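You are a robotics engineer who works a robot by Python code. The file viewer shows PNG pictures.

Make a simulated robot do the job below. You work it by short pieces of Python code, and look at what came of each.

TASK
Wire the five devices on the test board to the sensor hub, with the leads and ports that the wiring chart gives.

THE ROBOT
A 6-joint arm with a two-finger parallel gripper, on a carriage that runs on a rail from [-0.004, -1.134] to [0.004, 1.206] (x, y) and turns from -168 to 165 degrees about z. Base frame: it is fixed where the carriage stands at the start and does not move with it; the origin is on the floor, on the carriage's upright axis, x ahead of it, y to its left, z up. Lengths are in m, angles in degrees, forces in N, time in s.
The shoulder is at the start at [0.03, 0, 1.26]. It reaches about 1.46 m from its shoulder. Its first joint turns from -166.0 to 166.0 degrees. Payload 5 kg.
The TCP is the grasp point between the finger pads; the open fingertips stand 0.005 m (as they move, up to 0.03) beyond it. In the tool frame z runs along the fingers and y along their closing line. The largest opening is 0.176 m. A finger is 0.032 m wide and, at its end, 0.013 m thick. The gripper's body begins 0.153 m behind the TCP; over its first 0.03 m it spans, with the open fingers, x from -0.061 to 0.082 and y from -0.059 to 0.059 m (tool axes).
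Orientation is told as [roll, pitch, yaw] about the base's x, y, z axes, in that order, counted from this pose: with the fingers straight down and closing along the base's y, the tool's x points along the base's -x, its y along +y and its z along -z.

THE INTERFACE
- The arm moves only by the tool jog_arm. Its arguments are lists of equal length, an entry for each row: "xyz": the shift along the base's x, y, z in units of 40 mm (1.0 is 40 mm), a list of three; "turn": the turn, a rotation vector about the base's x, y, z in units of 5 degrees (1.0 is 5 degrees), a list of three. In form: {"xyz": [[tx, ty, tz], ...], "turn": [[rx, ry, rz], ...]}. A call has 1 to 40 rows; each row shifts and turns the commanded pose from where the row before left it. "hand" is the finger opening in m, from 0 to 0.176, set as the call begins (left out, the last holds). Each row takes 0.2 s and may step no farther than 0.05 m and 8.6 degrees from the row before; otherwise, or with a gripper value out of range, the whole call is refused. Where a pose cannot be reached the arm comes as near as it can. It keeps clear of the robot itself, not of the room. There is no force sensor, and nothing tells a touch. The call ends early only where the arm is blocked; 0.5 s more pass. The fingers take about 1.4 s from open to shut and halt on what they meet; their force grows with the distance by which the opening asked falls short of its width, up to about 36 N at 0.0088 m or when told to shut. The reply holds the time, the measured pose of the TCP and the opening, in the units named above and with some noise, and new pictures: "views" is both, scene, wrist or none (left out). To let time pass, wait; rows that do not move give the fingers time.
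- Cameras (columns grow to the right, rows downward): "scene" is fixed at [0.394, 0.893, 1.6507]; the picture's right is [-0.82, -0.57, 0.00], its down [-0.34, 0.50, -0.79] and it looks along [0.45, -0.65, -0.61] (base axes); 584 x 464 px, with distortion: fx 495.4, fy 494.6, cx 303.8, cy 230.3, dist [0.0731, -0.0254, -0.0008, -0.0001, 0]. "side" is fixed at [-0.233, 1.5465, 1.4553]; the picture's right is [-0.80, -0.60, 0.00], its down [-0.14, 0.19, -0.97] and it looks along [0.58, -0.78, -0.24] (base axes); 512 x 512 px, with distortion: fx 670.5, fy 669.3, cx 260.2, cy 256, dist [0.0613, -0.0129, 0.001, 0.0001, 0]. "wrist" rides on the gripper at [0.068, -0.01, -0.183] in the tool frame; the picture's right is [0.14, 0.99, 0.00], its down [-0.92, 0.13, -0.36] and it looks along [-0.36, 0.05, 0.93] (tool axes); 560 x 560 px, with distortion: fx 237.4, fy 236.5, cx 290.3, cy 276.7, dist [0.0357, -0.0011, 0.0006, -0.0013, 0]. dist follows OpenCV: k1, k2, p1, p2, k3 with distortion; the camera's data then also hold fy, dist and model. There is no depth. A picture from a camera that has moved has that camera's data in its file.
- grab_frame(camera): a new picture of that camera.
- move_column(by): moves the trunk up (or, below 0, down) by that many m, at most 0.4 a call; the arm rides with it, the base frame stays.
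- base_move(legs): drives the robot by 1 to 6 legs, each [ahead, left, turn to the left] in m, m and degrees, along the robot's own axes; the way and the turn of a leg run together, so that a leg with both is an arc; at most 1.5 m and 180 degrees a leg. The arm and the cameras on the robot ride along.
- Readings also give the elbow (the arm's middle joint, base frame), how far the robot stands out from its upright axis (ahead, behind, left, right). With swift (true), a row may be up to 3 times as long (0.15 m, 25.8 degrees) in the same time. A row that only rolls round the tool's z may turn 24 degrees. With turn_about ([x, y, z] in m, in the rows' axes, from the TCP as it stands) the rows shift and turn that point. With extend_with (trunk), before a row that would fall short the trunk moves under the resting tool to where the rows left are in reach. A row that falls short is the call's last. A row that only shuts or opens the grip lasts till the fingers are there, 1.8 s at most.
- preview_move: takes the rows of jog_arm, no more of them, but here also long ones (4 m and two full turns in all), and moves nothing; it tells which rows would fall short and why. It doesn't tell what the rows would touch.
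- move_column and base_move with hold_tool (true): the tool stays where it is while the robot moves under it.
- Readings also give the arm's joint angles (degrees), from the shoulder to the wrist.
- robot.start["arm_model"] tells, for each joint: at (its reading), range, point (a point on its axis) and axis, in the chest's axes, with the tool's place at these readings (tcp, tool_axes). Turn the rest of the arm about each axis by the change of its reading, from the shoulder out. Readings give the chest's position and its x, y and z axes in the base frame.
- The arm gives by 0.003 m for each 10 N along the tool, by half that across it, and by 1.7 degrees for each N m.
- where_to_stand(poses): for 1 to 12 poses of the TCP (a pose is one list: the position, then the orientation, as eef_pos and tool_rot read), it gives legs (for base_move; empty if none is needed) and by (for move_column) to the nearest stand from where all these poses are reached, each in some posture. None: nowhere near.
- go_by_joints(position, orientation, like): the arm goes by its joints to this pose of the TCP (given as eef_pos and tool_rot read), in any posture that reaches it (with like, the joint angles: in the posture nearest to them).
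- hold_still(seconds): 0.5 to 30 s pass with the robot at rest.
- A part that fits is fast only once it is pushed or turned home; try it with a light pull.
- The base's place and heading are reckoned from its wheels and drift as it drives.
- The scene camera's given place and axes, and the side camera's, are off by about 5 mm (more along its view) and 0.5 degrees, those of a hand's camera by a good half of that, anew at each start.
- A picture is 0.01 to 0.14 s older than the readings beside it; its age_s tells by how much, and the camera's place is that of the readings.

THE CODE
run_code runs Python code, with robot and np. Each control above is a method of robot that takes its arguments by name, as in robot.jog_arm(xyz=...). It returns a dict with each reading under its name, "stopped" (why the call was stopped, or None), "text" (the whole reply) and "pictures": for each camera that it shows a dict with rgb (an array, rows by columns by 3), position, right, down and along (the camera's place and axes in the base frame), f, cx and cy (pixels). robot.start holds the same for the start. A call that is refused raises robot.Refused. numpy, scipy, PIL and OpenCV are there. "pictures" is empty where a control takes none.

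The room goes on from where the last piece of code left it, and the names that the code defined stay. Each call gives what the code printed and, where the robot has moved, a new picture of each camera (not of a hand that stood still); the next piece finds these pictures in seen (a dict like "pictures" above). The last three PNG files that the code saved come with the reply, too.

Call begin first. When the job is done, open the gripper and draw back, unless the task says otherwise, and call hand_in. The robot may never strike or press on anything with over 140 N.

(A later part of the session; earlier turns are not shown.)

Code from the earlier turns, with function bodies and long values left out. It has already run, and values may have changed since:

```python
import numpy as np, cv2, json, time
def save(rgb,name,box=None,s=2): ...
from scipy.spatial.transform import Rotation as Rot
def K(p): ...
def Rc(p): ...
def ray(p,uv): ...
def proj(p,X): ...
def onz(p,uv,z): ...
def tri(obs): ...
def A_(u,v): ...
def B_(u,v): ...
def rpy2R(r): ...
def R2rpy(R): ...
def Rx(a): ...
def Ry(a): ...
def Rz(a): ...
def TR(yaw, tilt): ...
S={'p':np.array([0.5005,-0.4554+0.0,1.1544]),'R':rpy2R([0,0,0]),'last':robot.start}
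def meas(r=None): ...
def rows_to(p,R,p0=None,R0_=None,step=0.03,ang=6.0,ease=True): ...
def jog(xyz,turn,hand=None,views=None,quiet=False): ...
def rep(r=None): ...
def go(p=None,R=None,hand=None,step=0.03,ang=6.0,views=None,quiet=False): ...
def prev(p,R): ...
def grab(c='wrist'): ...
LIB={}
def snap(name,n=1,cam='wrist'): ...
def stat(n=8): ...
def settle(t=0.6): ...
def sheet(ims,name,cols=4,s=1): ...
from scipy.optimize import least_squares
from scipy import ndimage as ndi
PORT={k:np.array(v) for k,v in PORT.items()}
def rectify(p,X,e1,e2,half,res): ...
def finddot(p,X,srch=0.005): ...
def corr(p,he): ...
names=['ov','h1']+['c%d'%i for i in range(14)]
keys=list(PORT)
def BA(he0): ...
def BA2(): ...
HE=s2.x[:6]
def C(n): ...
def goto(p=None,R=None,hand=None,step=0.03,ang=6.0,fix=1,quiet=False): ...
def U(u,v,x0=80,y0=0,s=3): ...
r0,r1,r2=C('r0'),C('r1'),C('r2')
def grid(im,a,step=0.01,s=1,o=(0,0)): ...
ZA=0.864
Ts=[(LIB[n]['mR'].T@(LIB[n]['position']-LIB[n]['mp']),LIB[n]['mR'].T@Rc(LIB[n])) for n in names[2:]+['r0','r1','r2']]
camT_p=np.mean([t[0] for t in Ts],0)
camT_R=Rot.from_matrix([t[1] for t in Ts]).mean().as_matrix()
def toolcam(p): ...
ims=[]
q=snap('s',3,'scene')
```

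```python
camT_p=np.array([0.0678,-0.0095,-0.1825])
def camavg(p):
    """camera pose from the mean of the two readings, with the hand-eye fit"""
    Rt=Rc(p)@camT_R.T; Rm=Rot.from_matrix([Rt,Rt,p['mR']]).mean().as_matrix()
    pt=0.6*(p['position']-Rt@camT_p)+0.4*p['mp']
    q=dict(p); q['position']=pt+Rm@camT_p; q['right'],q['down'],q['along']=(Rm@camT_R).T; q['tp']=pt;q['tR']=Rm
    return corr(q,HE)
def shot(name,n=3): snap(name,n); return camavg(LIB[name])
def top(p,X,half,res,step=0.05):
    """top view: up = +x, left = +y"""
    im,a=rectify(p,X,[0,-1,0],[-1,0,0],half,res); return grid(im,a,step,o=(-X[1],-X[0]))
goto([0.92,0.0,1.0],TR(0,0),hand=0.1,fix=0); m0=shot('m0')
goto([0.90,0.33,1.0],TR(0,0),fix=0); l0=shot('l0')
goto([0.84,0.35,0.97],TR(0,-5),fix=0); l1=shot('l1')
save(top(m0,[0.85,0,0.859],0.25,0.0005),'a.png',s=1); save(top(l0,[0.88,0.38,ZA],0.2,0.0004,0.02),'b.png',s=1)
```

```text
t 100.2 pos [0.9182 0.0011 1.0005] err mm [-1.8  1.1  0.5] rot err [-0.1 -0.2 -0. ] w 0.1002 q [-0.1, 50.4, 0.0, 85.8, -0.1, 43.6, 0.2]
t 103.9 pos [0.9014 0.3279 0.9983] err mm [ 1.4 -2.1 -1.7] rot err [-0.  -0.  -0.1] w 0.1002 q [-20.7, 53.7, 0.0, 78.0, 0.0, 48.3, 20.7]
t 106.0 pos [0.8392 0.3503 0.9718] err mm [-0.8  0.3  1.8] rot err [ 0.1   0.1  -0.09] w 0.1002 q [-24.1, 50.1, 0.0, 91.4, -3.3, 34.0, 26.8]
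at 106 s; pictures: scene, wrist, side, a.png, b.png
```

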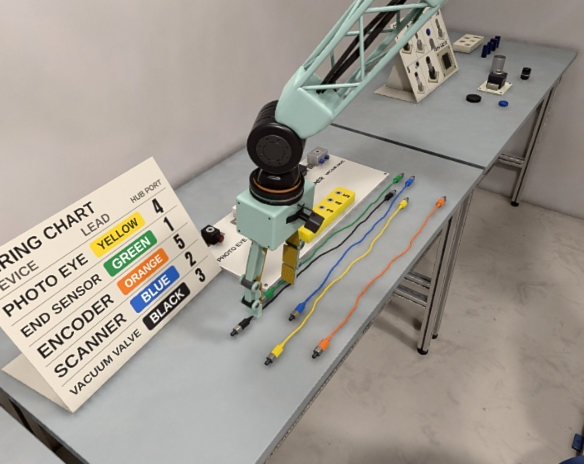

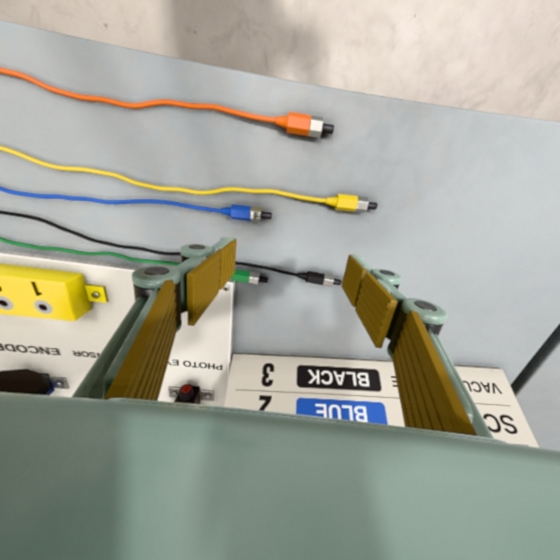

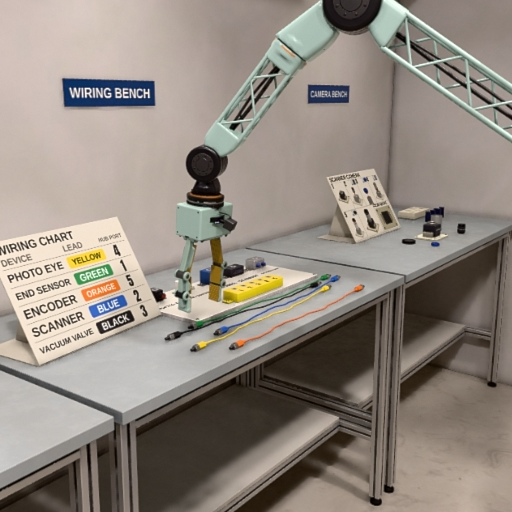

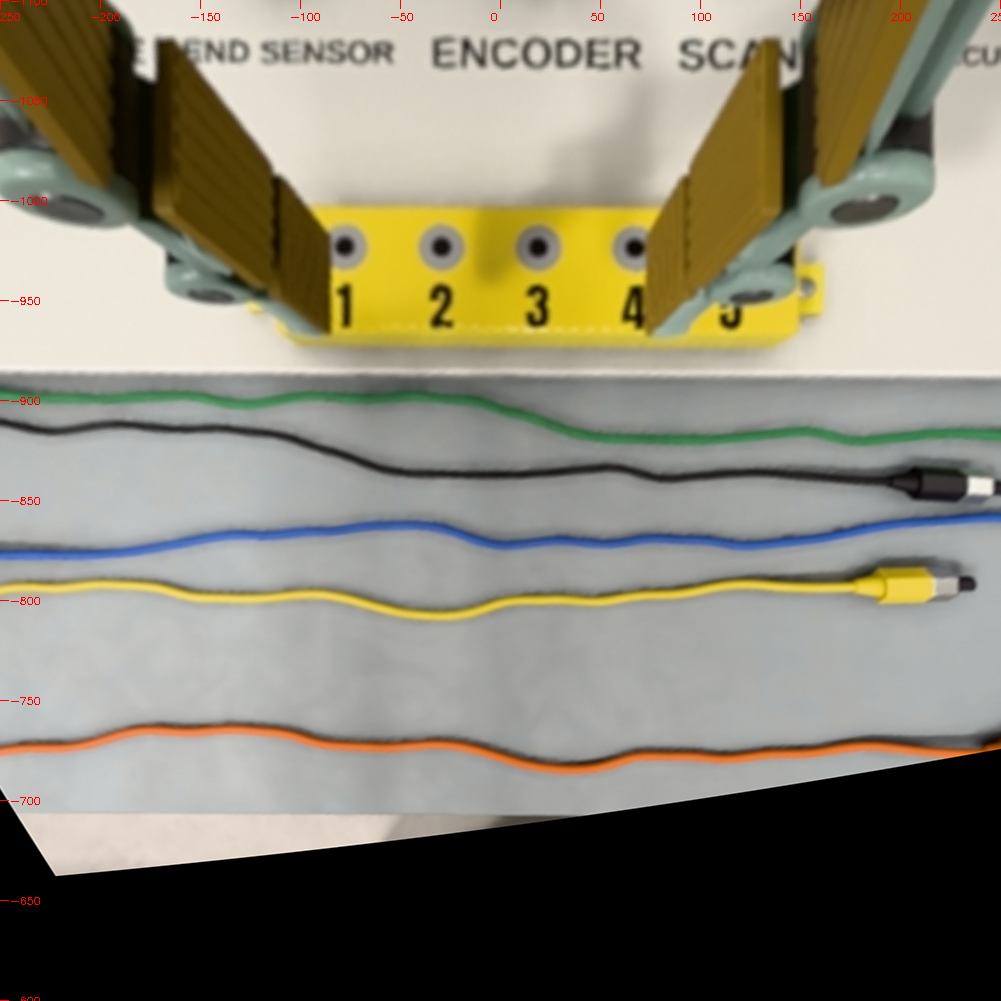

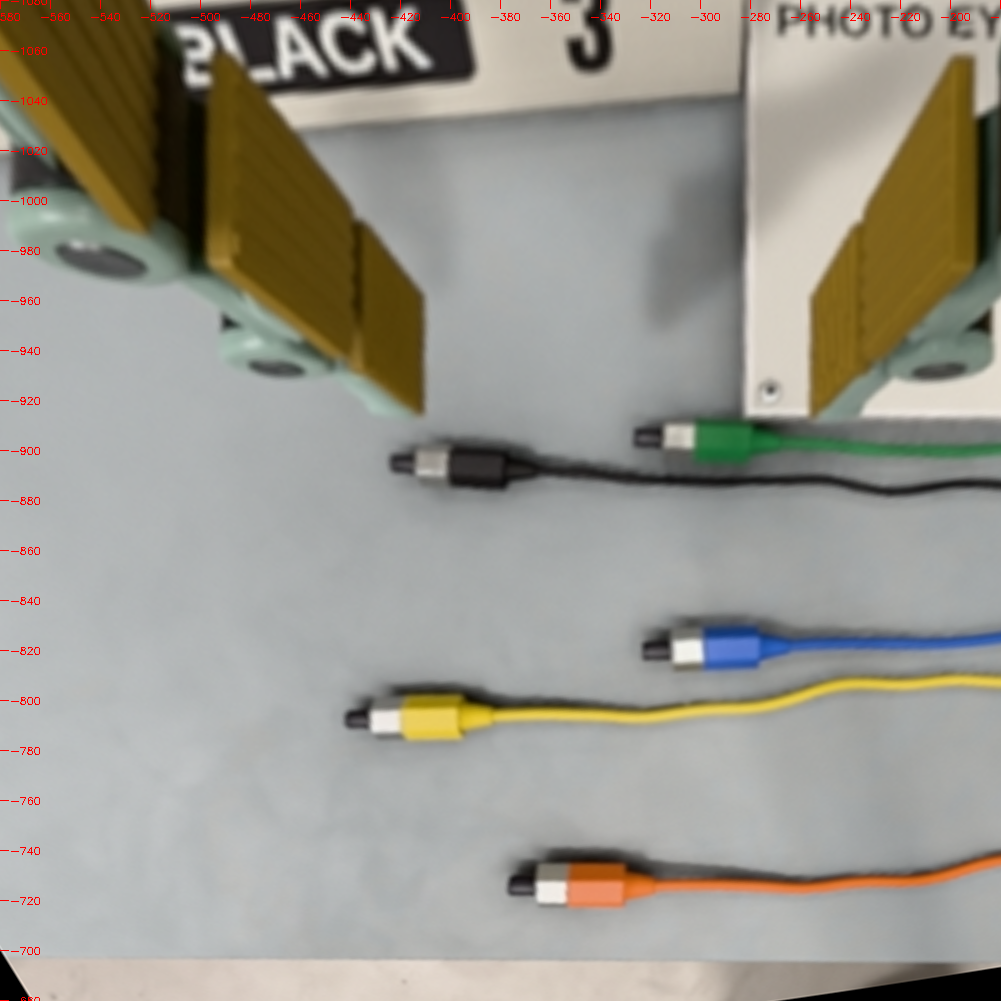

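```python
ZA=0.8643; TH=35.
def pickpose(N,psi,back=0.0363,up=0.0232):
    a=np.array([np.cos(np.radians(psi)),np.sin(np.radians(psi)),0])
    return np.array([N[0],N[1],ZA])-back*a+[0,0,up],TR(psi+180,90-TH)
def plug_lines(N,a,u,roll=0):
    """wire frame; N nut front, a towards the nose, u up; roll 0 = a flat up"""
    a=np.array(a,float);u=np.array(u,float);v=np.cross(u,a);L=[]
    def ring(s,r,n,ph=0): 
        t=np.radians(ph)+np.linspace(0,2*np.pi,n+1); return N+s*a+r*(np.cos(t)[:,None]*v+np.sin(t)[:,None]*u)
    L+=[ring(0.012,0.004,24),ring(0,0.004,24),ring(-0.046,0.003,24)]
    H=[ring(s,0.00866,6,roll) for s in(0,-0.012,-0.034)];L+=H
    L+=[np.array([H[0][i],H[2][i]]) for i in range(6)]
    return L
def circ(X,r,n=36):
    t=np.linspace(0,2*np.pi,n+1); return np.array(X)+r*np.c_[np.cos(t),np.sin(t),0*t]
def overlay(p,c,half,s,sets=(),gamma=1.0):
    """zoom round pixel c, with wire frames"""
    M=np.array([[s,0,-(c[0]-half)*s],[0,s,-(c[1]-half)*s]],float); n=int(2*half*s)
    im=cv2.warpAffine(p['rgb'],M,(n,n),flags=cv2.INTER_CUBIC)
    if gamma!=1: im=(255*(im/255.)**gamma).astype(np.uint8)
    for L,col in sets:
        for l in L:
            uv=(proj(p,l)-(np.array(c)-half))*s
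            cv2.polylines(im,[np.round(uv*16).astype(np.int32)],False,col,1,cv2.LINE_AA,4)
    return im
N=np.array([0.7272,-0.284,ZA]); psi=-90
pp,RR=pickpose(N,psi)
goto([0.78,0.0,1.02],TR(20,5),hand=0.03,fix=0)
prev(pp+[0,0,0.05],RR)
goto(pp+[0,0,0.05],RR,fix=0)
p=shot('p0'); a=np.array([0,-1.,0])
c=proj(p,N-0.015*a); im=overlay(p,c,45,10,[(plug_lines(N,a,[0,0,1]),(0,255,255))]); save(im,'a.png',s=1)
```

```text
t 109.9 pos [0.7809 0.0037 1.0205] err mm [0.9 3.7 0.5] rot err [ 0.13 -0.06 -0.11] w 0.0303 q [-0.9, 42.4, 0.0, 102.7, -2.3, 39.6, -17.1]
every row is in reach
t 114.5 pos [ 0.7273 -0.2512  0.936 ] err mm [ 0.1 -3.5 -1.5] rot err [-0.2  -0.06  0.08] w 0.0303 q [-1.9, 56.7, 0.0, 112.8, -81.1, 56.2, -12.6]
at 115 s; pictures: scene, wrist, side, a.png
```

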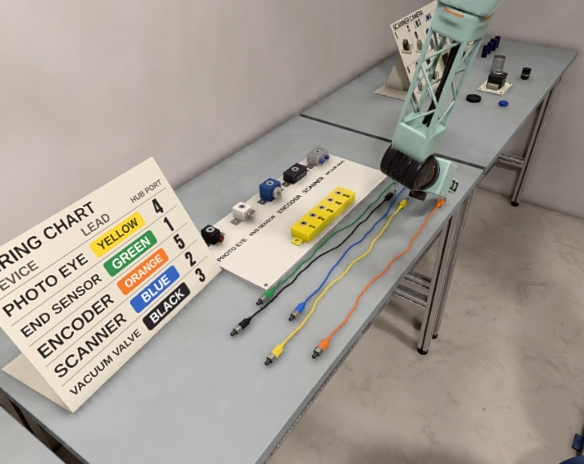

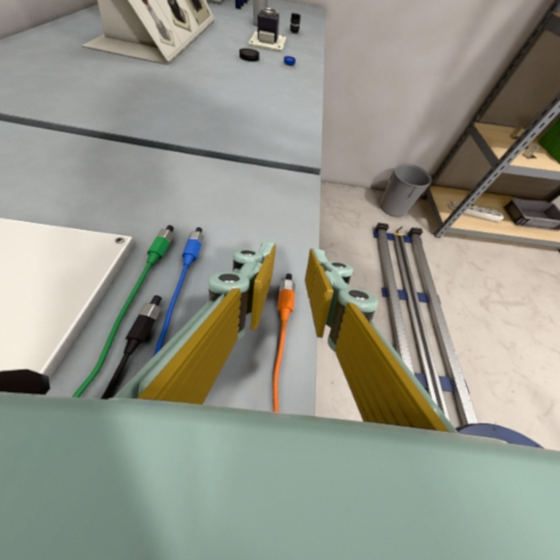

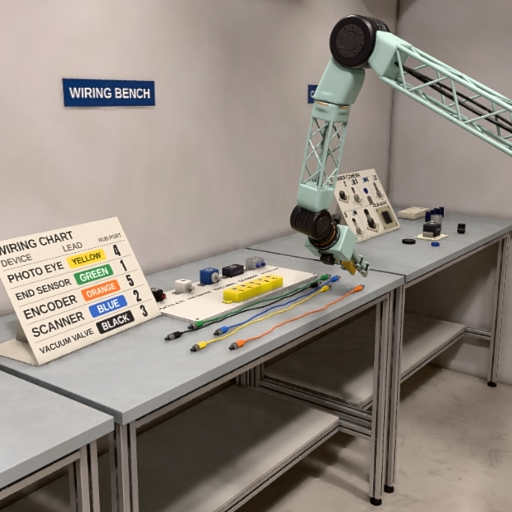

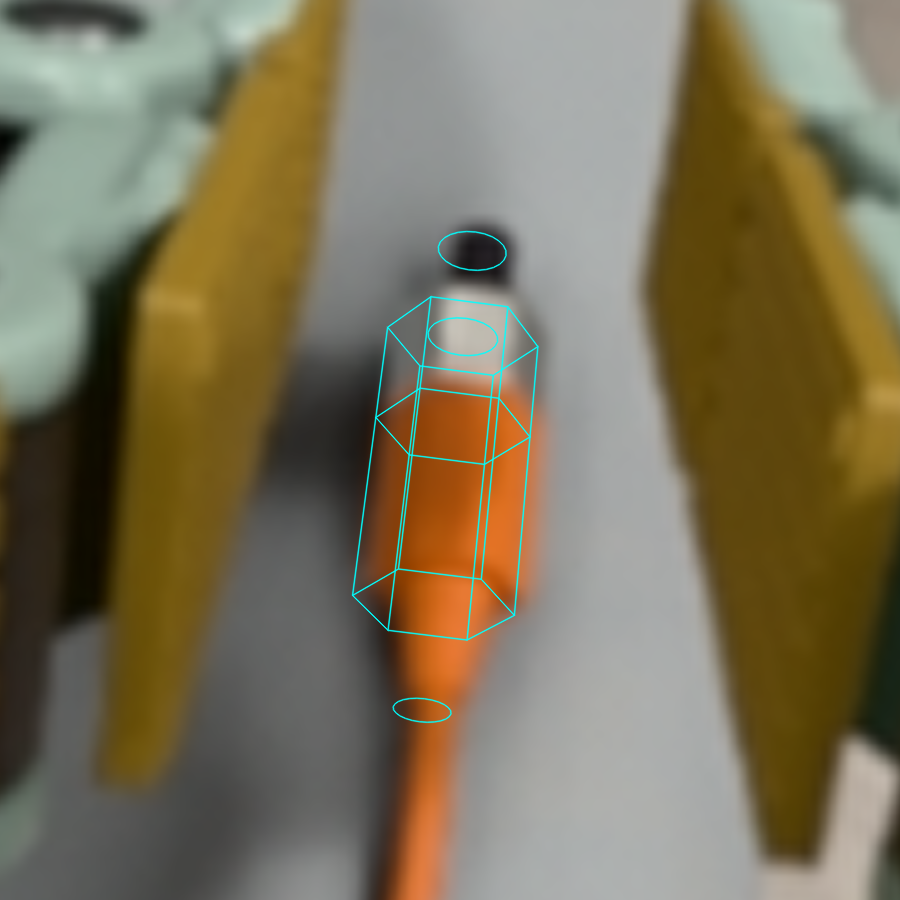

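```python
SS=5
def render(p,N,a,u,roll,box,blur=0.75):
    x0,y0,x1,y1=box; H,W=(y1-y0)*SS,(x1-x0)*SS
    lab=np.zeros((H,W),np.uint8); v=np.cross(u,a); cam=p['position']
    def ring(s,r,n,ph=0):
        t=np.radians(ph)+np.arange(n)*2*np.pi/n; return N+s*a+r*(np.cos(t)[:,None]*v+np.sin(t)[:,None]*u)
    def fill(Pts,i,hull=False):
        uv=((proj(p,Pts)-[x0,y0]+.5)*SS-.5).astype(np.float32)
        if hull: uv=cv2.convexHull(uv)[:,0]
        c=uv.mean(0); d=uv-c; uv=uv-0.45*d/np.maximum(np.linalg.norm(d,axis=1,keepdims=True),1e-6)
        cv2.fillConvexPoly(lab,np.round(uv*16).astype(np.int32),i,8,4)
    Hx=[ring(s,0.00866,6,roll) for s in(0,-0.012,-0.034)]
    def nose(): fill(np.r_[ring(0.012,0.0034,16),ring(0.0112,0.004,16),ring(0,0.004,16)],1,True)
    def cone():
        fill(np.r_[ring(-0.034,0.0052,16),ring(-0.046,0.003,16)],3,True)
    def hexs():
        fill(np.r_[Hx[0],Hx[1]],16,True);fill(np.r_[Hx[1],Hx[2]],2,True)
        if (cam-N)@a>0: fill(Hx[0],17)
        for i in range(6):
            j=(i+1)%6; m=(Hx[0][i]+Hx[0][j])/2
            if (m-N)@(cam-m)>0:
                fill(np.array([Hx[0][i],Hx[0][j],Hx[1][j],Hx[1][i]]),4+i); fill(np.array([Hx[1][i],Hx[1][j],Hx[2][j],Hx[2][i]]),10+i)
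    def cab(): fill(np.r_[ring(-0.046,0.00225,12),ring(-0.054,0.00225,12)],3,True)
    if (cam-N)@a>0: cab();cone();hexs();nose()
    else: nose();hexs();cone();cab()
    B=[]
    for i in range(1,18):
        m=(lab==i)
        if m.sum()>SS*SS*2: B.append(cv2.GaussianBlur(cv2.resize(m.astype(np.float32),(x1-x0,y1-y0),interpolation=cv2.INTER_AREA),(0,0),blur))
    return np.array(B)
from scipy.optimize import minimize
def fitplug(p,posef,x0,steps,margin=4,iters=2,maskf=None):
    x=np.array(x0,float);steps=np.array(steps,float)
    for it in range(iters):
        N,a,u,roll=posef(x); uv=np.concatenate([proj(p,l) for l in plug_lines(N,a,u,roll)])
        box=[int(max(0,uv[:,0].min()-12)),int(max(0,uv[:,1].min()-12)),int(min(560,uv[:,0].max()+12)),int(min(560,uv[:,1].max()+12))]
        I=p['rgb'][box[1]:box[3],box[0]:box[2]].astype(np.float32); I=np.dstack([I.mean(2)*0.8,I[...,0]-I[...,1],I[...,2]-I[...,1]])
        sil=render(p,N,a,u,roll,box).sum(0)>0.5; M=ndi.distance_transform_edt(~sil)<=margin
        yy,xx=np.nonzero(M); 
        if maskf is not None: k=maskf(xx+box[0],yy+box[1]); yy,xx=yy[k],xx[k]
        X=(xx-xx.mean())/20;Y=(yy-yy.mean())/20; poly=np.array([X*0+1,X,Y,X*Y,X*X,Y*Y]); Iv=I[yy,xx]
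        def cost(d):
            B=render(p,*posef(x+d*steps),box)[:,yy,xx]; A=np.r_[B,poly*(1-B.sum(0))].T
            r=Iv-A@np.linalg.lstsq(A,Iv,rcond=1e-4)[0]; return np.sqrt(np.mean(r**2))
        n=len(x); s=minimize(cost,np.zeros(n),method='Nelder-Mead',options=dict(initial_simplex=np.r_[np.zeros((1,n)),np.eye(n)],xatol=0.03,fatol=0.003,maxfev=250))
        x=x+s.x*steps; steps=steps*0.5
    return x,s.fun
def avec(psi): return np.array([np.cos(np.radians(psi)),np.sin(np.radians(psi)),0])
UP=np.array([0,0,1.])
def fit_table(p,N,psi,z=None,margin=3,iters=2):
    z=ZA if z is None else z
    f=lambda x:(np.array([x[0],x[1],z])+0.017*avec(x[2]),avec(x[2]),UP,0)
    c=np.array(N[:2])-0.017*avec(psi)[:2]
    x,e=fitplug(p,f,[c[0],c[1],psi],[0.0015,0.0015,3],margin=margin,iters=iters); return f(x)[0],x[2],e
def showplug(p,N,a,u,roll=0,half=40,s=8,extra=(),gamma=1): return overlay(p,proj(p,N-0.015*a),half,s,[(plug_lines(N,a,u,roll),(0,255,255))]+list(extra),gamma)
t0=time.time(); N,psi,e=fit_table(p,N,psi); print(N,psi,e,time.time()-t0); im1=showplug(p,N,avec(psi),UP)
for q in (camavg(LIB['r1']),camavg(LIB['r0']),camavg(LIB['f40'])): print(fit_table(q,N,psi))
def nudge(d,R=None,step=0.01,hand=None,t=0.5):
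    go(S['p']+np.array(d),S['R'] if R is None else R,hand=hand,step=step,ang=3,quiet=True); settle(t)
def servo(p_,R_,q,step=0.015):
    """move from the pose seen in shot q to the pose given"""
    S['p'],S['R']=q['tp'].copy(),q['tR'].copy(); go(p_,R_,step=step,ang=4,quiet=True); settle(0.5)
pp,RR=pickpose(N,psi); servo(pp+[0,0,0.008],RR,p); p=shot('p1'); print(p['tp']-pp)
N2,psi2,e=fit_table(p,N,psi); print(N2,psi2,e); sheet([im1,showplug(p,N2,avec(psi2),UP)],'a.png',2)
```

```text
[ 0.7261 -0.2857  0.8643] -89.369587307294 8.462104259217481 0.9701371192932129
(array([ 0.7269, -0.2841,  0.8643]), np.float64(-89.87663412087394), np.float64(7.5632623483653765))
(array([ 0.7266, -0.2837,  0.8643]), np.float64(-88.49434734690772), np.float64(7.8631148614222575))
(array([ 0.7273, -0.2833,  0.8643]), np.float64(-89.77324514169399), np.float64(7.694257537890574))
[-0.0001  0.0023  0.008 ]
[ 0.7263 -0.285   0.8643] -89.76793259847281 6.404572332929098
at 117 s; pictures: scene, wrist, side, a.png
```

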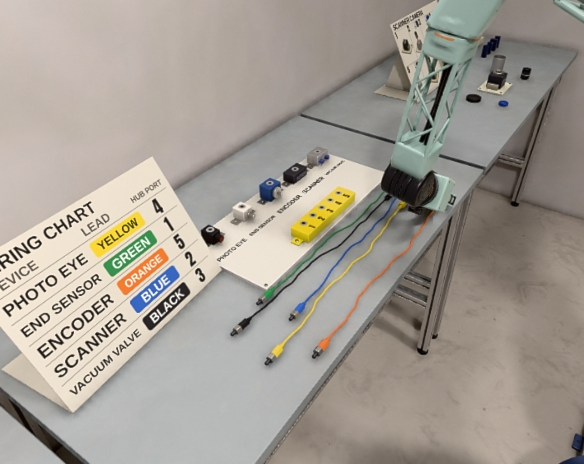

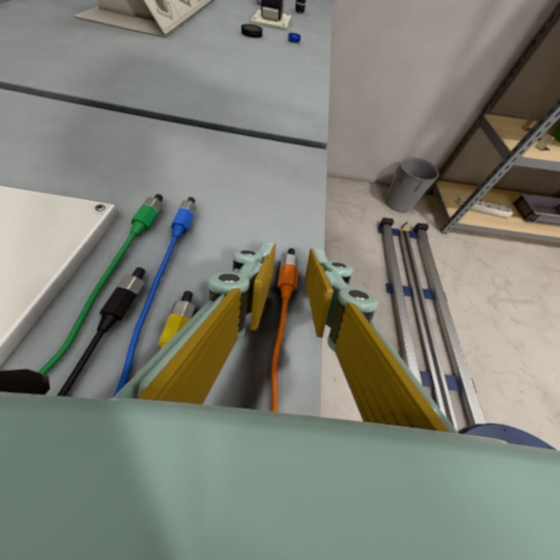

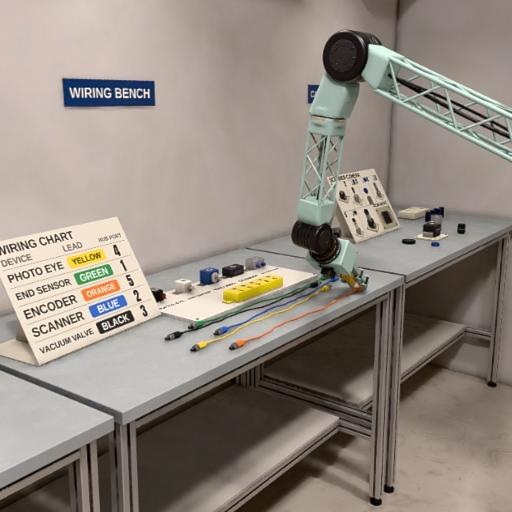

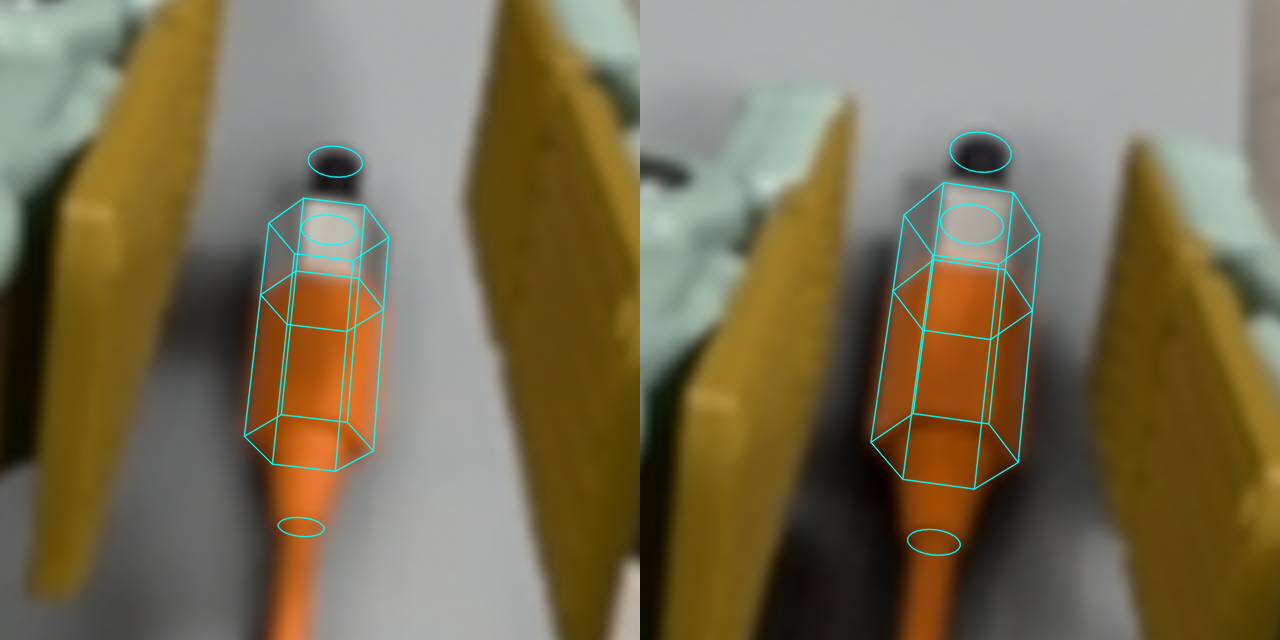

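```python
pp,RR=pickpose(N2,psi2); servo(pp+[0,0,0.003],RR,p)
def inimg(p,N,psi): return proj(p,N-0.015*avec(psi))
for i in range(6):
    p=shot('p2',2); Nn,ps,e=fit_table(p,N2,psi2,iters=1)
    print(i,'cmd',round((S['p'][2]-pp[2])*1e3,1),'est',((p['tp']-pp)*1e3).round(1),'eef',((p['mp']-pp)*1e3).round(1),'uv',inimg(p,Nn,ps).round(2),R2rpy(p['tR']).round(2),S['last']['width'])
    if i<5: nudge([0,0,-0.001])
save(showplug(p,Nn,avec(ps),UP),'a.png',s=1)
```

```text
0 cmd 3.0 est [-0.6  0.6  3.3] eef [-0.2  0.   3.9] uv [288.23 269.54] [-0.03 54.98 90.31] 0.0303
1 cmd 2.0 est [-1.6  0.1  2.5] eef [-2.2 -0.4  3.1] uv [288.27 268.89] [-0.06 54.99 90.27] 0.0303
2 cmd 1.0 est [-1.2 -0.4  2.4] eef [-2.4 -0.3  2.6] uv [288.16 268.62] [-0.12 54.97 90.26] 0.0303
3 cmd 0.0 est [-1.5 -0.3  1.9] eef [-2.3 -0.2  2.5] uv [288.22 268.58] [-0.06 55.1  90.24] 0.0303
4 cmd -1.0 est [-1.6 -0.3  1.8] eef [-2.5 -0.2  2.5] uv [288.15 268.52] [-0.17 55.22 90.26] 0.0303
5 cmd -2.0 est [-1.4 -0.6  1.7] eef [-2.2 -0.2  2.5] uv [288.34 268.65] [-0.   55.34 90.33] 0.0303
at 122 s; pictures: scene, wrist, side, a.png
```

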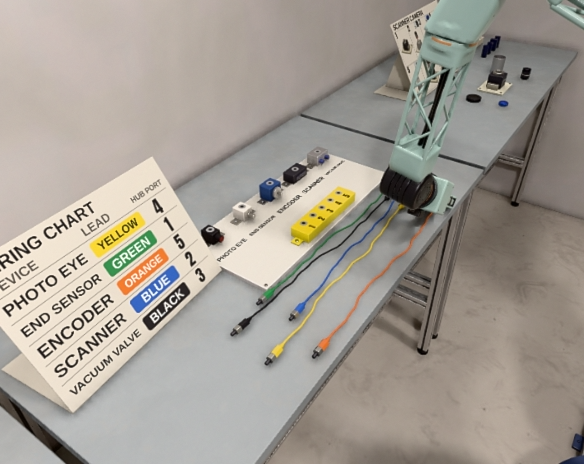

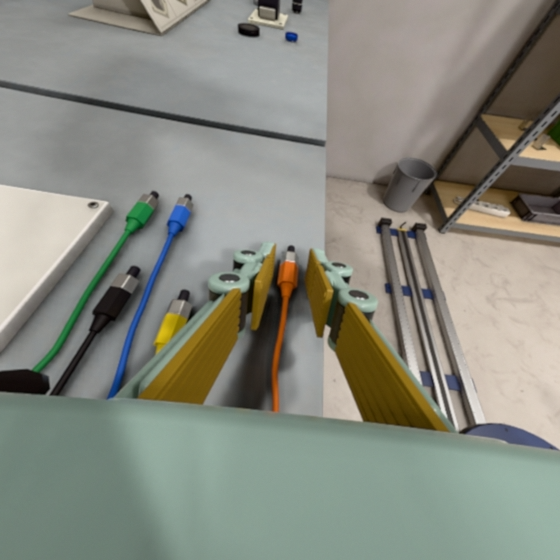

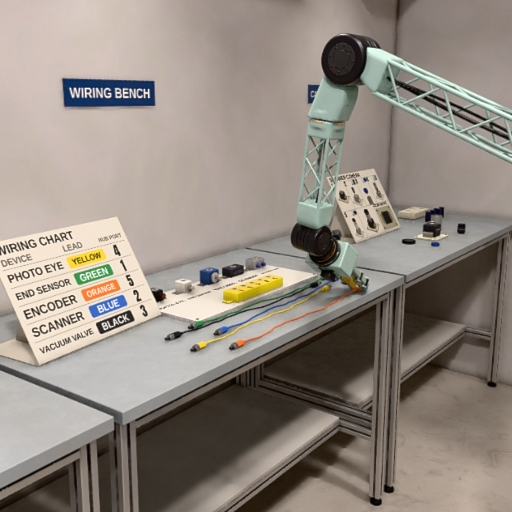

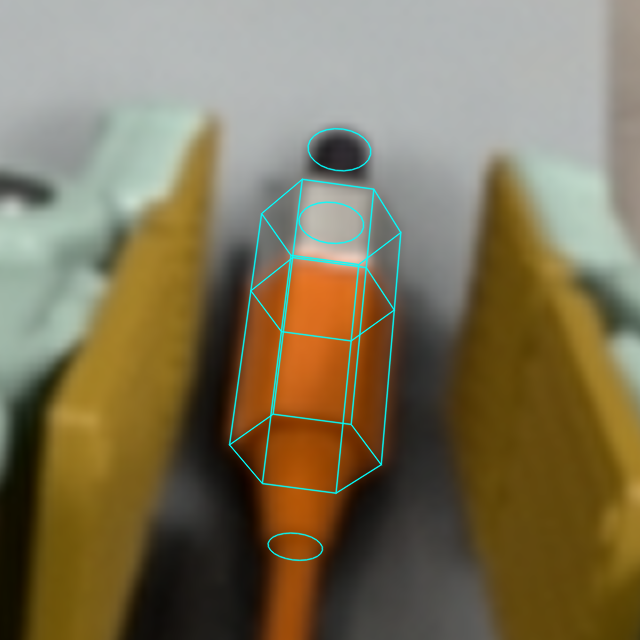

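```python
nudge([0,0,0.0037]); p=shot('g0',3); Nn,ps,e=fit_table(p,N2,psi2); print((p['tp']-pp)*1e3,inimg(p,Nn,ps)); im0=showplug(p,Nn,avec(ps),UP)
def hand(w,n=3): jog([[0,0,0]]*n,[[0,0,0]]*n,hand=w,quiet=True); settle(0.5); return S['last']['width']
print(hand(0.02),hand(0.0)); p1=shot('g1',3); im1=showplug(p,Nn,avec(ps),UP); q=dict(p);q['rgb']=p1['rgb']; im1=showplug(q,Nn,avec(ps),UP)
nudge([0,0,0.03]); p2=shot('g2',3); q['rgb']=p2['rgb']; im2=showplug(q,Nn,avec(ps),UP); print(S['last']['width'])
sheet([im0,im1,im2],'a.png',3,0.8)
```

```text
[-1.409   0.029   3.0402] [288.5281 269.2095]
0.0204 0.0174
0.0174
at 129 s; pictures: scene, wrist, side, a.png
```

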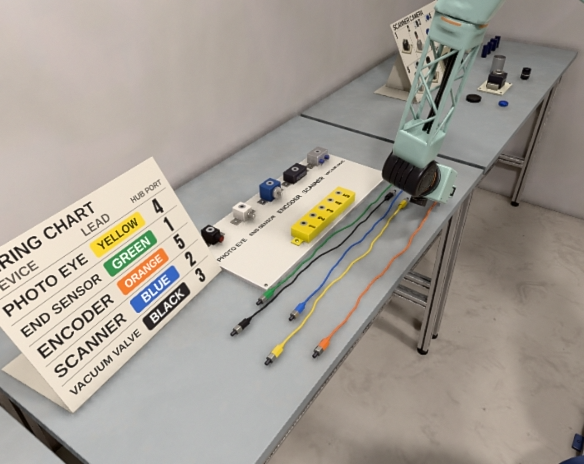

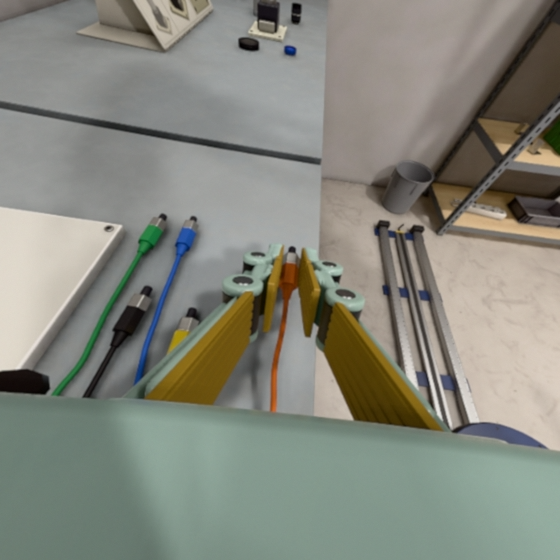

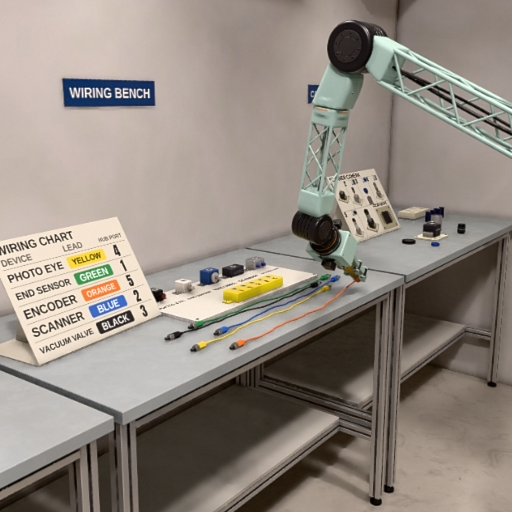

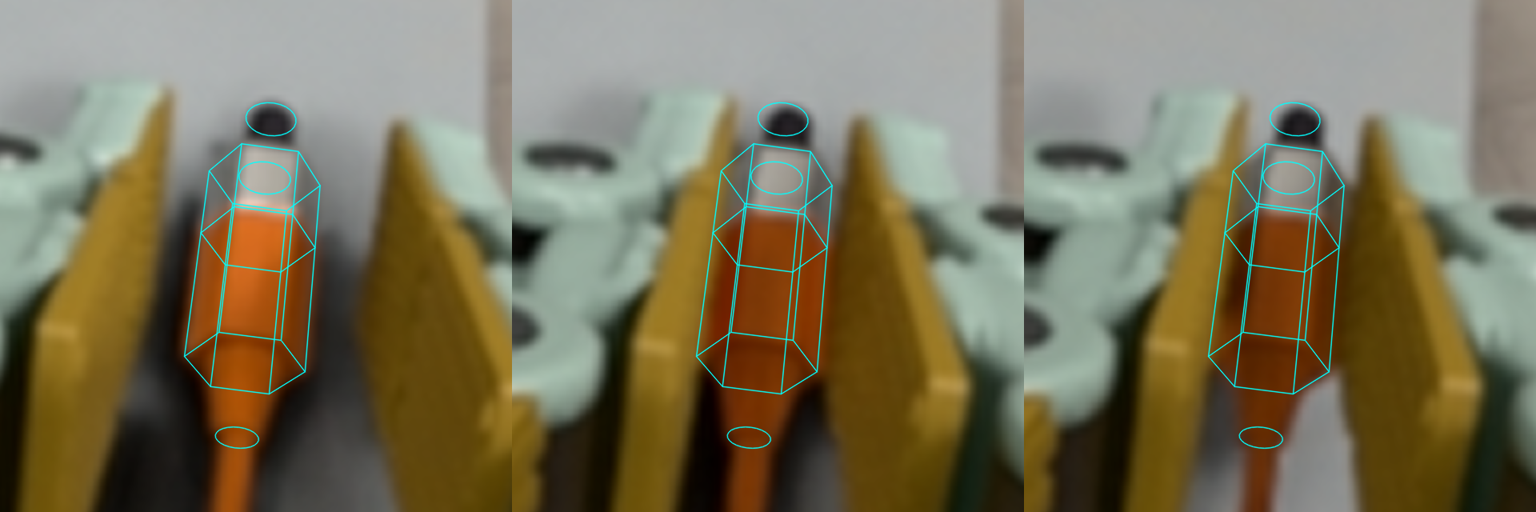

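```python
AM=robot.start['arm_model']; JI=[0,1,3,4,5,6]
def fk(q,cz=1.2767):
    R=np.array(AM['tool_axes']).T; p=np.array(AM['tcp'])
    for j in reversed(JI):
        M=Rot.from_rotvec(np.array(AM['axis'][j])*(q[j]-AM['at'][j]),degrees=True).as_matrix(); o=np.array(AM['point'][j]); p=o+M@(p-o); R=M@R
    return p+[0,0,cz],R
def ik(p,R,q0,cz=None):
    cz=S['last']['chest position'][2] if cz is None else cz
    def full(x): q=np.zeros(7);q[JI]=x;return q
    def f(x):
        a,b=fk(full(x),cz); return np.r_[(a-p)*3,Rot.from_matrix(b@R.T).as_rotvec()]
    s=least_squares(f,np.array(q0)[JI]); return full(s.x),s.cost
def ikpath(wps):
    q=np.array(S['last']['joint angles']);p0,R0_=S['p'],S['R']
    for p,R in wps:
        rv=Rot.from_matrix(R@R0_.T).as_rotvec(); m5=999
        for t in np.linspace(0,1,16)[1:]:
            q,c=ik(p0+(np.array(p)-p0)*t,Rot.from_rotvec(rv*t).as_matrix()@R0_,q); m5=min(m5,abs(q[5]))
        print(np.round(p,3),q.round(0),'min|q5|',round(m5,1),'cost %.1e'%c); p0,R0_=np.array(p),R
def AT(th): return np.array([np.sin(np.radians(th)),0,np.cos(np.radians(th))]),np.array([np.cos(np.radians(th)),0,-np.sin(np.radians(th))])
def handpose(x,uoff,th,roll=0):
    a,u=AT(th); c=(x[0]-0.017)*a+uoff*u+[0,x[1],0]; a2=Rot.from_rotvec(u*x[2],degrees=True).apply(a); return c+0.017*a2,a2,u,roll
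def fit_hand(p,uoff=-0.0242,th=35.,roll=0,x0=(0.0363,0,0)):
    tc=toolcam(p); x,e=fitplug(tc,lambda x:handpose(x,uoff,th,roll),x0,[0.001,0.0007,1.5],margin=1.5)
    return handpose(x,uoff,th,roll),x,e
for n in('g0','g1','g2'): print(fit_hand(LIB[n])[1:])
G,x,e=fit_hand(LIB['g2'])
for yaw in(0,20,-20):
    for k in('h5','h1','enc','photo','vac'):
        R=TR(yaw,-35); p_=PORT[k]-R@(G[0]+0.012*G[1]); print(yaw,k,ik(p_,R,[0,50,0,100,-60 if yaw<=0 else 60,20,60 if yaw<=0 else -60])[0].round(0))
```

```text
(array([ 0.0351, -0.0007, -0.0876]), np.float64(6.021636591520763))
(array([ 0.0344,  0.0001, -0.1295]), np.float64(5.902782149872013))
(array([ 0.0345, -0.0001, -0.4554]), np.float64(6.935577929320079))
0 h5 [  8.  50.   0. 111. -17. -16.  10.]
0 h1 [ -5.  49.   0. 112.  11. -16.  -6.]
0 enc [  1.  57.   0.  86.  18.   2. -18.]
0 photo [-14.  59.   0.  81. -56.  10.  67.]
0 vac [  16.   60.    0.   80. -125.  -11.  112.]
20 h5 [  13.   51.    0.  107.  113.   20. -143.]
20 h1 [   0.   50.    0.  110.  138.   18. -157.]
20 enc [  6.  58.   0.  83.  65.  16. -86.]
20 photo [ -9.  59.   0.  82.  52.   8. -60.]
20 vac [ 20.  62.   0.  73.  55.  27. -86.]
-20 h5 [   2.   50.    0.  110. -143.   17.  159.]
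-20 h1 [ -11.   50.    0.  108. -118.   20.  146.]
-20 enc [ -4.  57.   0.  84. -66.  15.  85.]
-20 photo [-18.  61.   0.  75. -56.  25.  86.]
-20 vac [ 12.  59.   0.  81. -43.   7.  50.]
at 129 s; pictures: none, as the robot has not moved
```

```python
def inspose(k,G,yaw,h):
    """tool pose that holds the plug upright with its tip h above socket k"""
    N,a,u,_=G; v=np.cross(u,a); U_=Rz(yaw)@np.array([-1.,0,0]); A=np.array([0,0,-1.]); R=np.c_[A,U_,np.cross(U_,A)]@np.c_[a,u,v].T
    return PORT[k]+[0,0,h]-R@(N+0.012*a),R
def azim(k): return float(np.degrees(np.arctan2(PORT[k][1],PORT[k][0])))
G=handpose([0.0345,0,0],-0.0242,35)
key='h5'; yaw=azim(key); pI,RI=inspose(key,G,yaw,0.03)
w1=(S['p']+[0.03,0.03,0.1],S['R']); w2=([0.87,-0.092,1.06],TR(yaw,5)); w3=(pI+[0,0,0.04],RI)
ikpath([w1,w2,w3,(pI,RI)])
for w in(w1,w2,w3,(pI,RI)): go(*w,step=0.02,ang=5)
settle(0.6); p=shot('i0',3)
def showins(p,k,G,half=40,s=10,gamma=1):
    N,a,u,roll=G; R,t=p['tR'],p['tp']; L=plug_lines(t+R@N,R@a,R@u,roll); tip=t+R@(N+0.012*a)
    return overlay(p,proj(p,tip),half,s,[(L,(0,255,255)),([circ(PORT[k],0.0045),circ(PORT[k],0.010)],(255,0,0)),([circ([tip[0],tip[1],PORT[k][2]],0.004)],(0,255,0))],gamma)
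save(showins(p,key,G,45),'a.png',s=1); print(fit_hand(p)[1:])
```

```text
[ 0.756 -0.219  1.019] [ -4.  51.   0. 110. -73.  58. -23.] min|q5| 55.9 cost 1.1e-17
[ 0.87  -0.092  1.06 ] [ 6. 46.  0. 87. -0. 52. -0.] min|q5| 52.0 cost 6.4e-23
[ 0.936 -0.098  1.017] [  6.  44.   0. 111.  -1. -10.   1.] min|q5| 1.6 cost 8.6e-22
[ 0.936 -0.098  0.977] [  6.  47.   0. 111.  -1. -14.   0.] min|q5| 10.5 cost 1.8e-21
t 131.0 pos [ 0.7566 -0.2203  1.0193] err mm [ 0.4 -1.6  0.1] rot err [ 0.2  -0.06  0.25] w 0.0174 q [-4.0, 50.5, 0.0, 110.3, -73.6, 58.3, -22.7]
t 136.2 pos [ 0.8668 -0.0951  1.0621] err mm [-3.2 -3.1  2.1] rot err [-0.2   0.02 -0.  ] w 0.0174 q [6.4, 45.9, 0.0, 87.3, -0.2, 51.8, -0.3]
t 139.2 pos [ 0.9356 -0.1014  1.0194] err mm [-0.5 -3.4  2. ] rot err [ 0.14 -0.22 -0.21] w 0.0174 q [6.5, 43.6, 0.0, 111.7, -2.2, -10.5, 2.0]
t 140.1 pos [ 0.9336 -0.1026  0.9792] err mm [-2.5 -4.6  1.8] rot err [ 0.06 -0.21 -0.16] w 0.0174 q [6.6, 46.8, 0.0, 111.9, -1.8, -13.9, 1.4]
(array([0.0349, 0.0004, 0.8206]), np.float64(8.39867310386833))
at 141 s; pictures: scene, wrist, side, a.png
```

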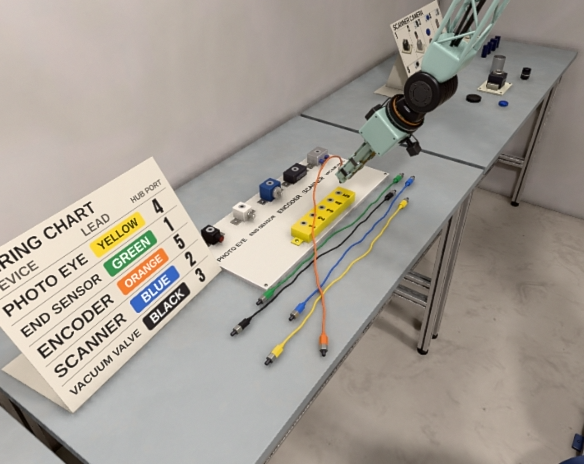

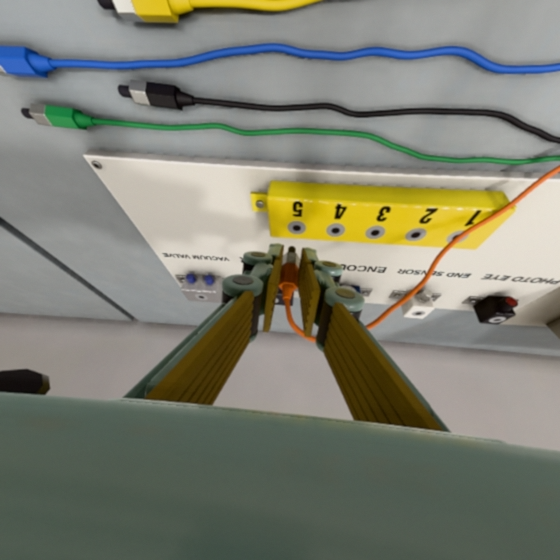

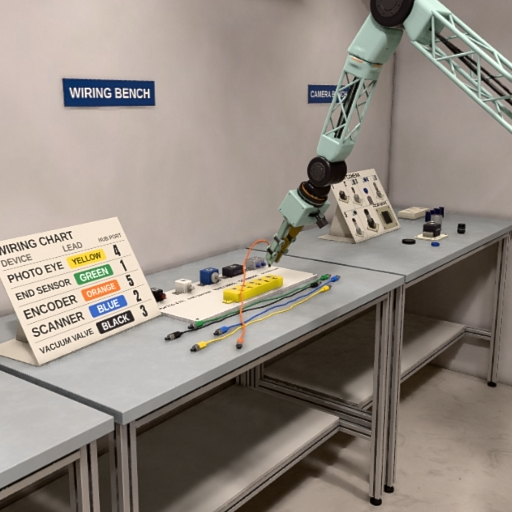

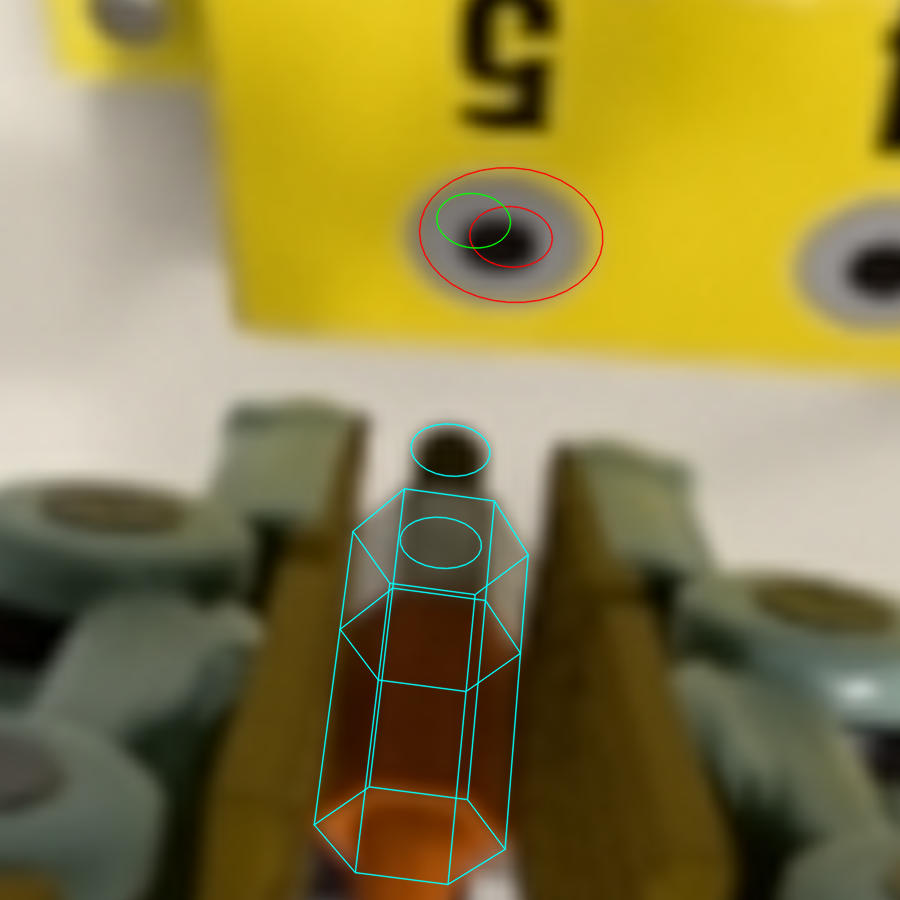

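```python
def gray(im): return im.astype(np.float32)@np.array([0.5,0.4,0.1],np.float32)
def match(T,g):
    c=cv2.matchTemplate(g,T,cv2.TM_CCOEFF_NORMED); i,j=np.unravel_index(c.argmax(),c.shape)
    if i in(0,c.shape[0]-1) or j in(0,c.shape[1]-1): return None
    di=.5*(c[i-1,j]-c[i+1,j])/(c[i-1,j]-2*c[i,j]+c[i+1,j]);dj=.5*(c[i,j-1]-c[i,j+1])/(c[i,j-1]-2*c[i,j]+c[i,j+1])
    return j+dj-(c.shape[1]-1)/2,i+di-(c.shape[0]-1)/2,c[i,j]
def patch(p,X,half,res=0.0005): return gray(rectify(p,X,[1,0,0],[0,1,0],half,res)[0])
# heights of the board's face and the hub's face
for X,z0,prs in [([1.075,-0.02],0.869,[('c8','ov'),('c8','c6'),('c9','c0'),('c7','c4')]),([0.935,0.025],0.901,[('ov','c6'),('c4','c6'),('c3','c6')])]:
    for n1,n2 in prs:
        zs=z0+np.arange(-6,7)*0.001; v=[np.corrcoef(patch(C(n1),X+[z],0.016).ravel(),patch(C(n2),X+[z],0.016).ravel())[0,1] for z in zs]; i=int(np.clip(np.argmax(v),1,11))
        print(n1,n2,zs[i]+0.001*.5*(v[i-1]-v[i+1])/(v[i-1]-2*v[i]+v[i+1]),max(v))
save(top(C('ov'),[1.02,-0.02,0.869],0.32,0.0006),'a.png',(0,250,1068,800),s=1)
```

```text
c8 ov 0.871401566781951 0.9262751459536962
c8 c6 0.8705916808215795 0.41421626024389
c9 c0 0.87081450547447 0.7037678742079299
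c7 c4 0.871067323101897 0.8236253164929052
ov c6 0.9002454394298448 0.9196575926037185
c4 c6 0.9002571492532755 0.9431213646322587
c3 c6 0.9006326026819721 0.9623520512173953
at 141 s; pictures: a.png
```

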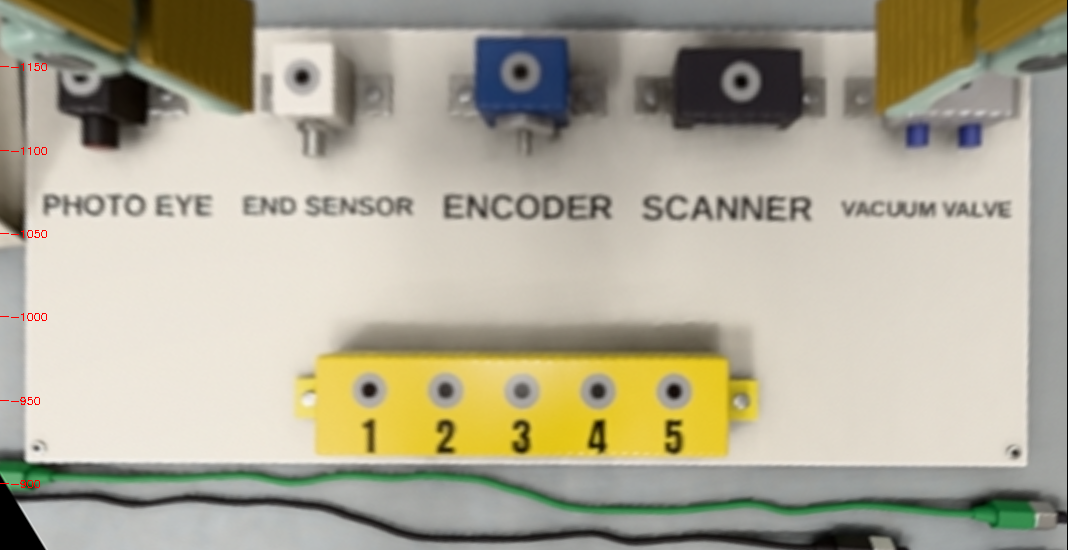

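```python
LM=[]
def addlm(X,n,half):
    LM.append((np.array(X),patch(C(n),X,half),half))
for y in np.arange(0.255,-0.30,-0.03):
    n='c7' if y>0.02 else 'c8' if y>-0.08 else 'c9' if y>-0.19 else 'c10'
    addlm([1.066,y,0.871],n,0.013)
for i,k in enumerate(['h1','h2','h3','h4','h5']): addlm([0.9345,PORT[k][1],0.9005],'c6' if i<3 else 'c5',0.0105)
def finger_free(uv):
    u,v=uv
    if not(10<u<550 and 10<v<385): return False
    return v<235 or abs(u-290)>60+(v-240)*0.85
def localize(p,skip=(),verbose=False,free=False):
    q=p
    for it in range(2):
        O=[]
        for k in keys:
            if k in skip: continue
            d=finddot(q,PORT[k],0.004 if it==0 else 0.002)
            if d: O.append((PORT[k],d[0],0.12))
        for X,T,half in LM:
            uv=proj(q,X); dep=(X-q['position'])@q['along']
            if dep<0.03 or not finger_free(uv): continue
            rr=(X-q['position']); px=np.linalg.norm(rr)/237/abs(rr[2]/np.linalg.norm(rr))**.5
            if px>0.0024: continue
            Tb=cv2.GaussianBlur(T,(0,0),max(0.3,np.sqrt(max(0,px**2-0.0008**2))*0.8/0.0005))
            m=match(Tb,patch(q,X,half+(0.004 if it==0 else 0.002)))
            if m and m[2]>0.8: O.append((X,proj(q,X+[m[0]*0.0005,m[1]*0.0005,0]),0.2))
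        if not O: print('no landmarks'); return p
        Xs=np.array([o[0] for o in O]);Us=np.array([o[1] for o in O]);W=np.array([o[2] for o in O])[:,None]
        f=lambda x: np.r_[((proj(corr(p,x),Xs)-Us)/W).ravel(),x[:3]/0.001,x[3:]/np.radians(0.15)]
        s=least_squares(f,np.zeros(6),x_scale=0.001,loss='soft_l1',f_scale=1.5); q=corr(p,s.x)
    tc=toolcam(p); q['tR']=Rc(q)@Rc(tc).T; q['tp']=q['position']-q['tR']@tc['position']
    if verbose: print('loc',len(O),'rms px %.2f'%(s.fun[:-6].reshape(-1,2)*W).std(),((q['tp']-p['tp'])*1e3).round(1),np.degrees(s.x[3:]).round(2))
    return q
DONE=set()
def tipinfo(p,k,G):
    tip=p['tp']+p['tR']@(G[0]+0.012*G[1]); ax=p['tR']@G[1]; return tip-PORT[k],ax
def look(k,G,name='i',n=2):
    p=localize(shot(name,n),skip=DONE|{k} if False else DONE,verbose=True); d,ax=tipinfo(p,k,G)
    print('  tip-socket mm',(d*1e3).round(2),'lean',np.degrees(ax[:2]).round(2),'w',S['last']['width']); return p,d
p=localize(p,verbose=True); print(tipinfo(p,key,G))
for n in('r0','r1','r2'):
    q=localize(camavg(LIB[n]),verbose=True)
pI,RI=inspose(key,G,yaw,0.012); servo(pI,RI,p); p,d=look(key,G); im0=showins(p,key,G,30)
nudge(-d*[1,1,1]+[0,0,0.004]); p,d=look(key,G); sheet([im0,showins(p,key,G,30)],'a.png',2)
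q=snap('s',4,'scene'); save(overlay(q,proj(q,PORT[key]),30,12),'b.png',s=1)
```

```text
loc 16 rms px 0.12 [ 0.2  1.3 -1.6] [-0.04 -0.01  0.02]
(array([-0.0018, -0.0028,  0.0312]), array([ 0.003,  0.003, -1.   ]))
loc 6 rms px 0.06 [ 0.3  0.5 -0.1] [-0.09 -0.01  0.03]
loc 4 rms px 0.04 [0.3 1.3 0. ] [-0.02 -0.04 -0.04]
loc 9 rms px 0.13 [-0.3  1.3 -0.2] [-0.05 -0.02  0.05]
loc 14 rms px 0.15 [ 0.4  0.6 -0.7] [-0.11 -0.01 -0.09]
  tip-socket mm [ 0.58  1.62 10.09] lean [ 0.38 -0.21] w 0.0174
loc 13 rms px 0.11 [ 0.3  0.9 -1.4] [-0.02  0.01 -0.02]
  tip-socket mm [-0.75  0.29  4.9 ] lean [ 0.38 -0.19] w 0.0174
at 143 s; pictures: scene, wrist, side, a.png, b.png
```

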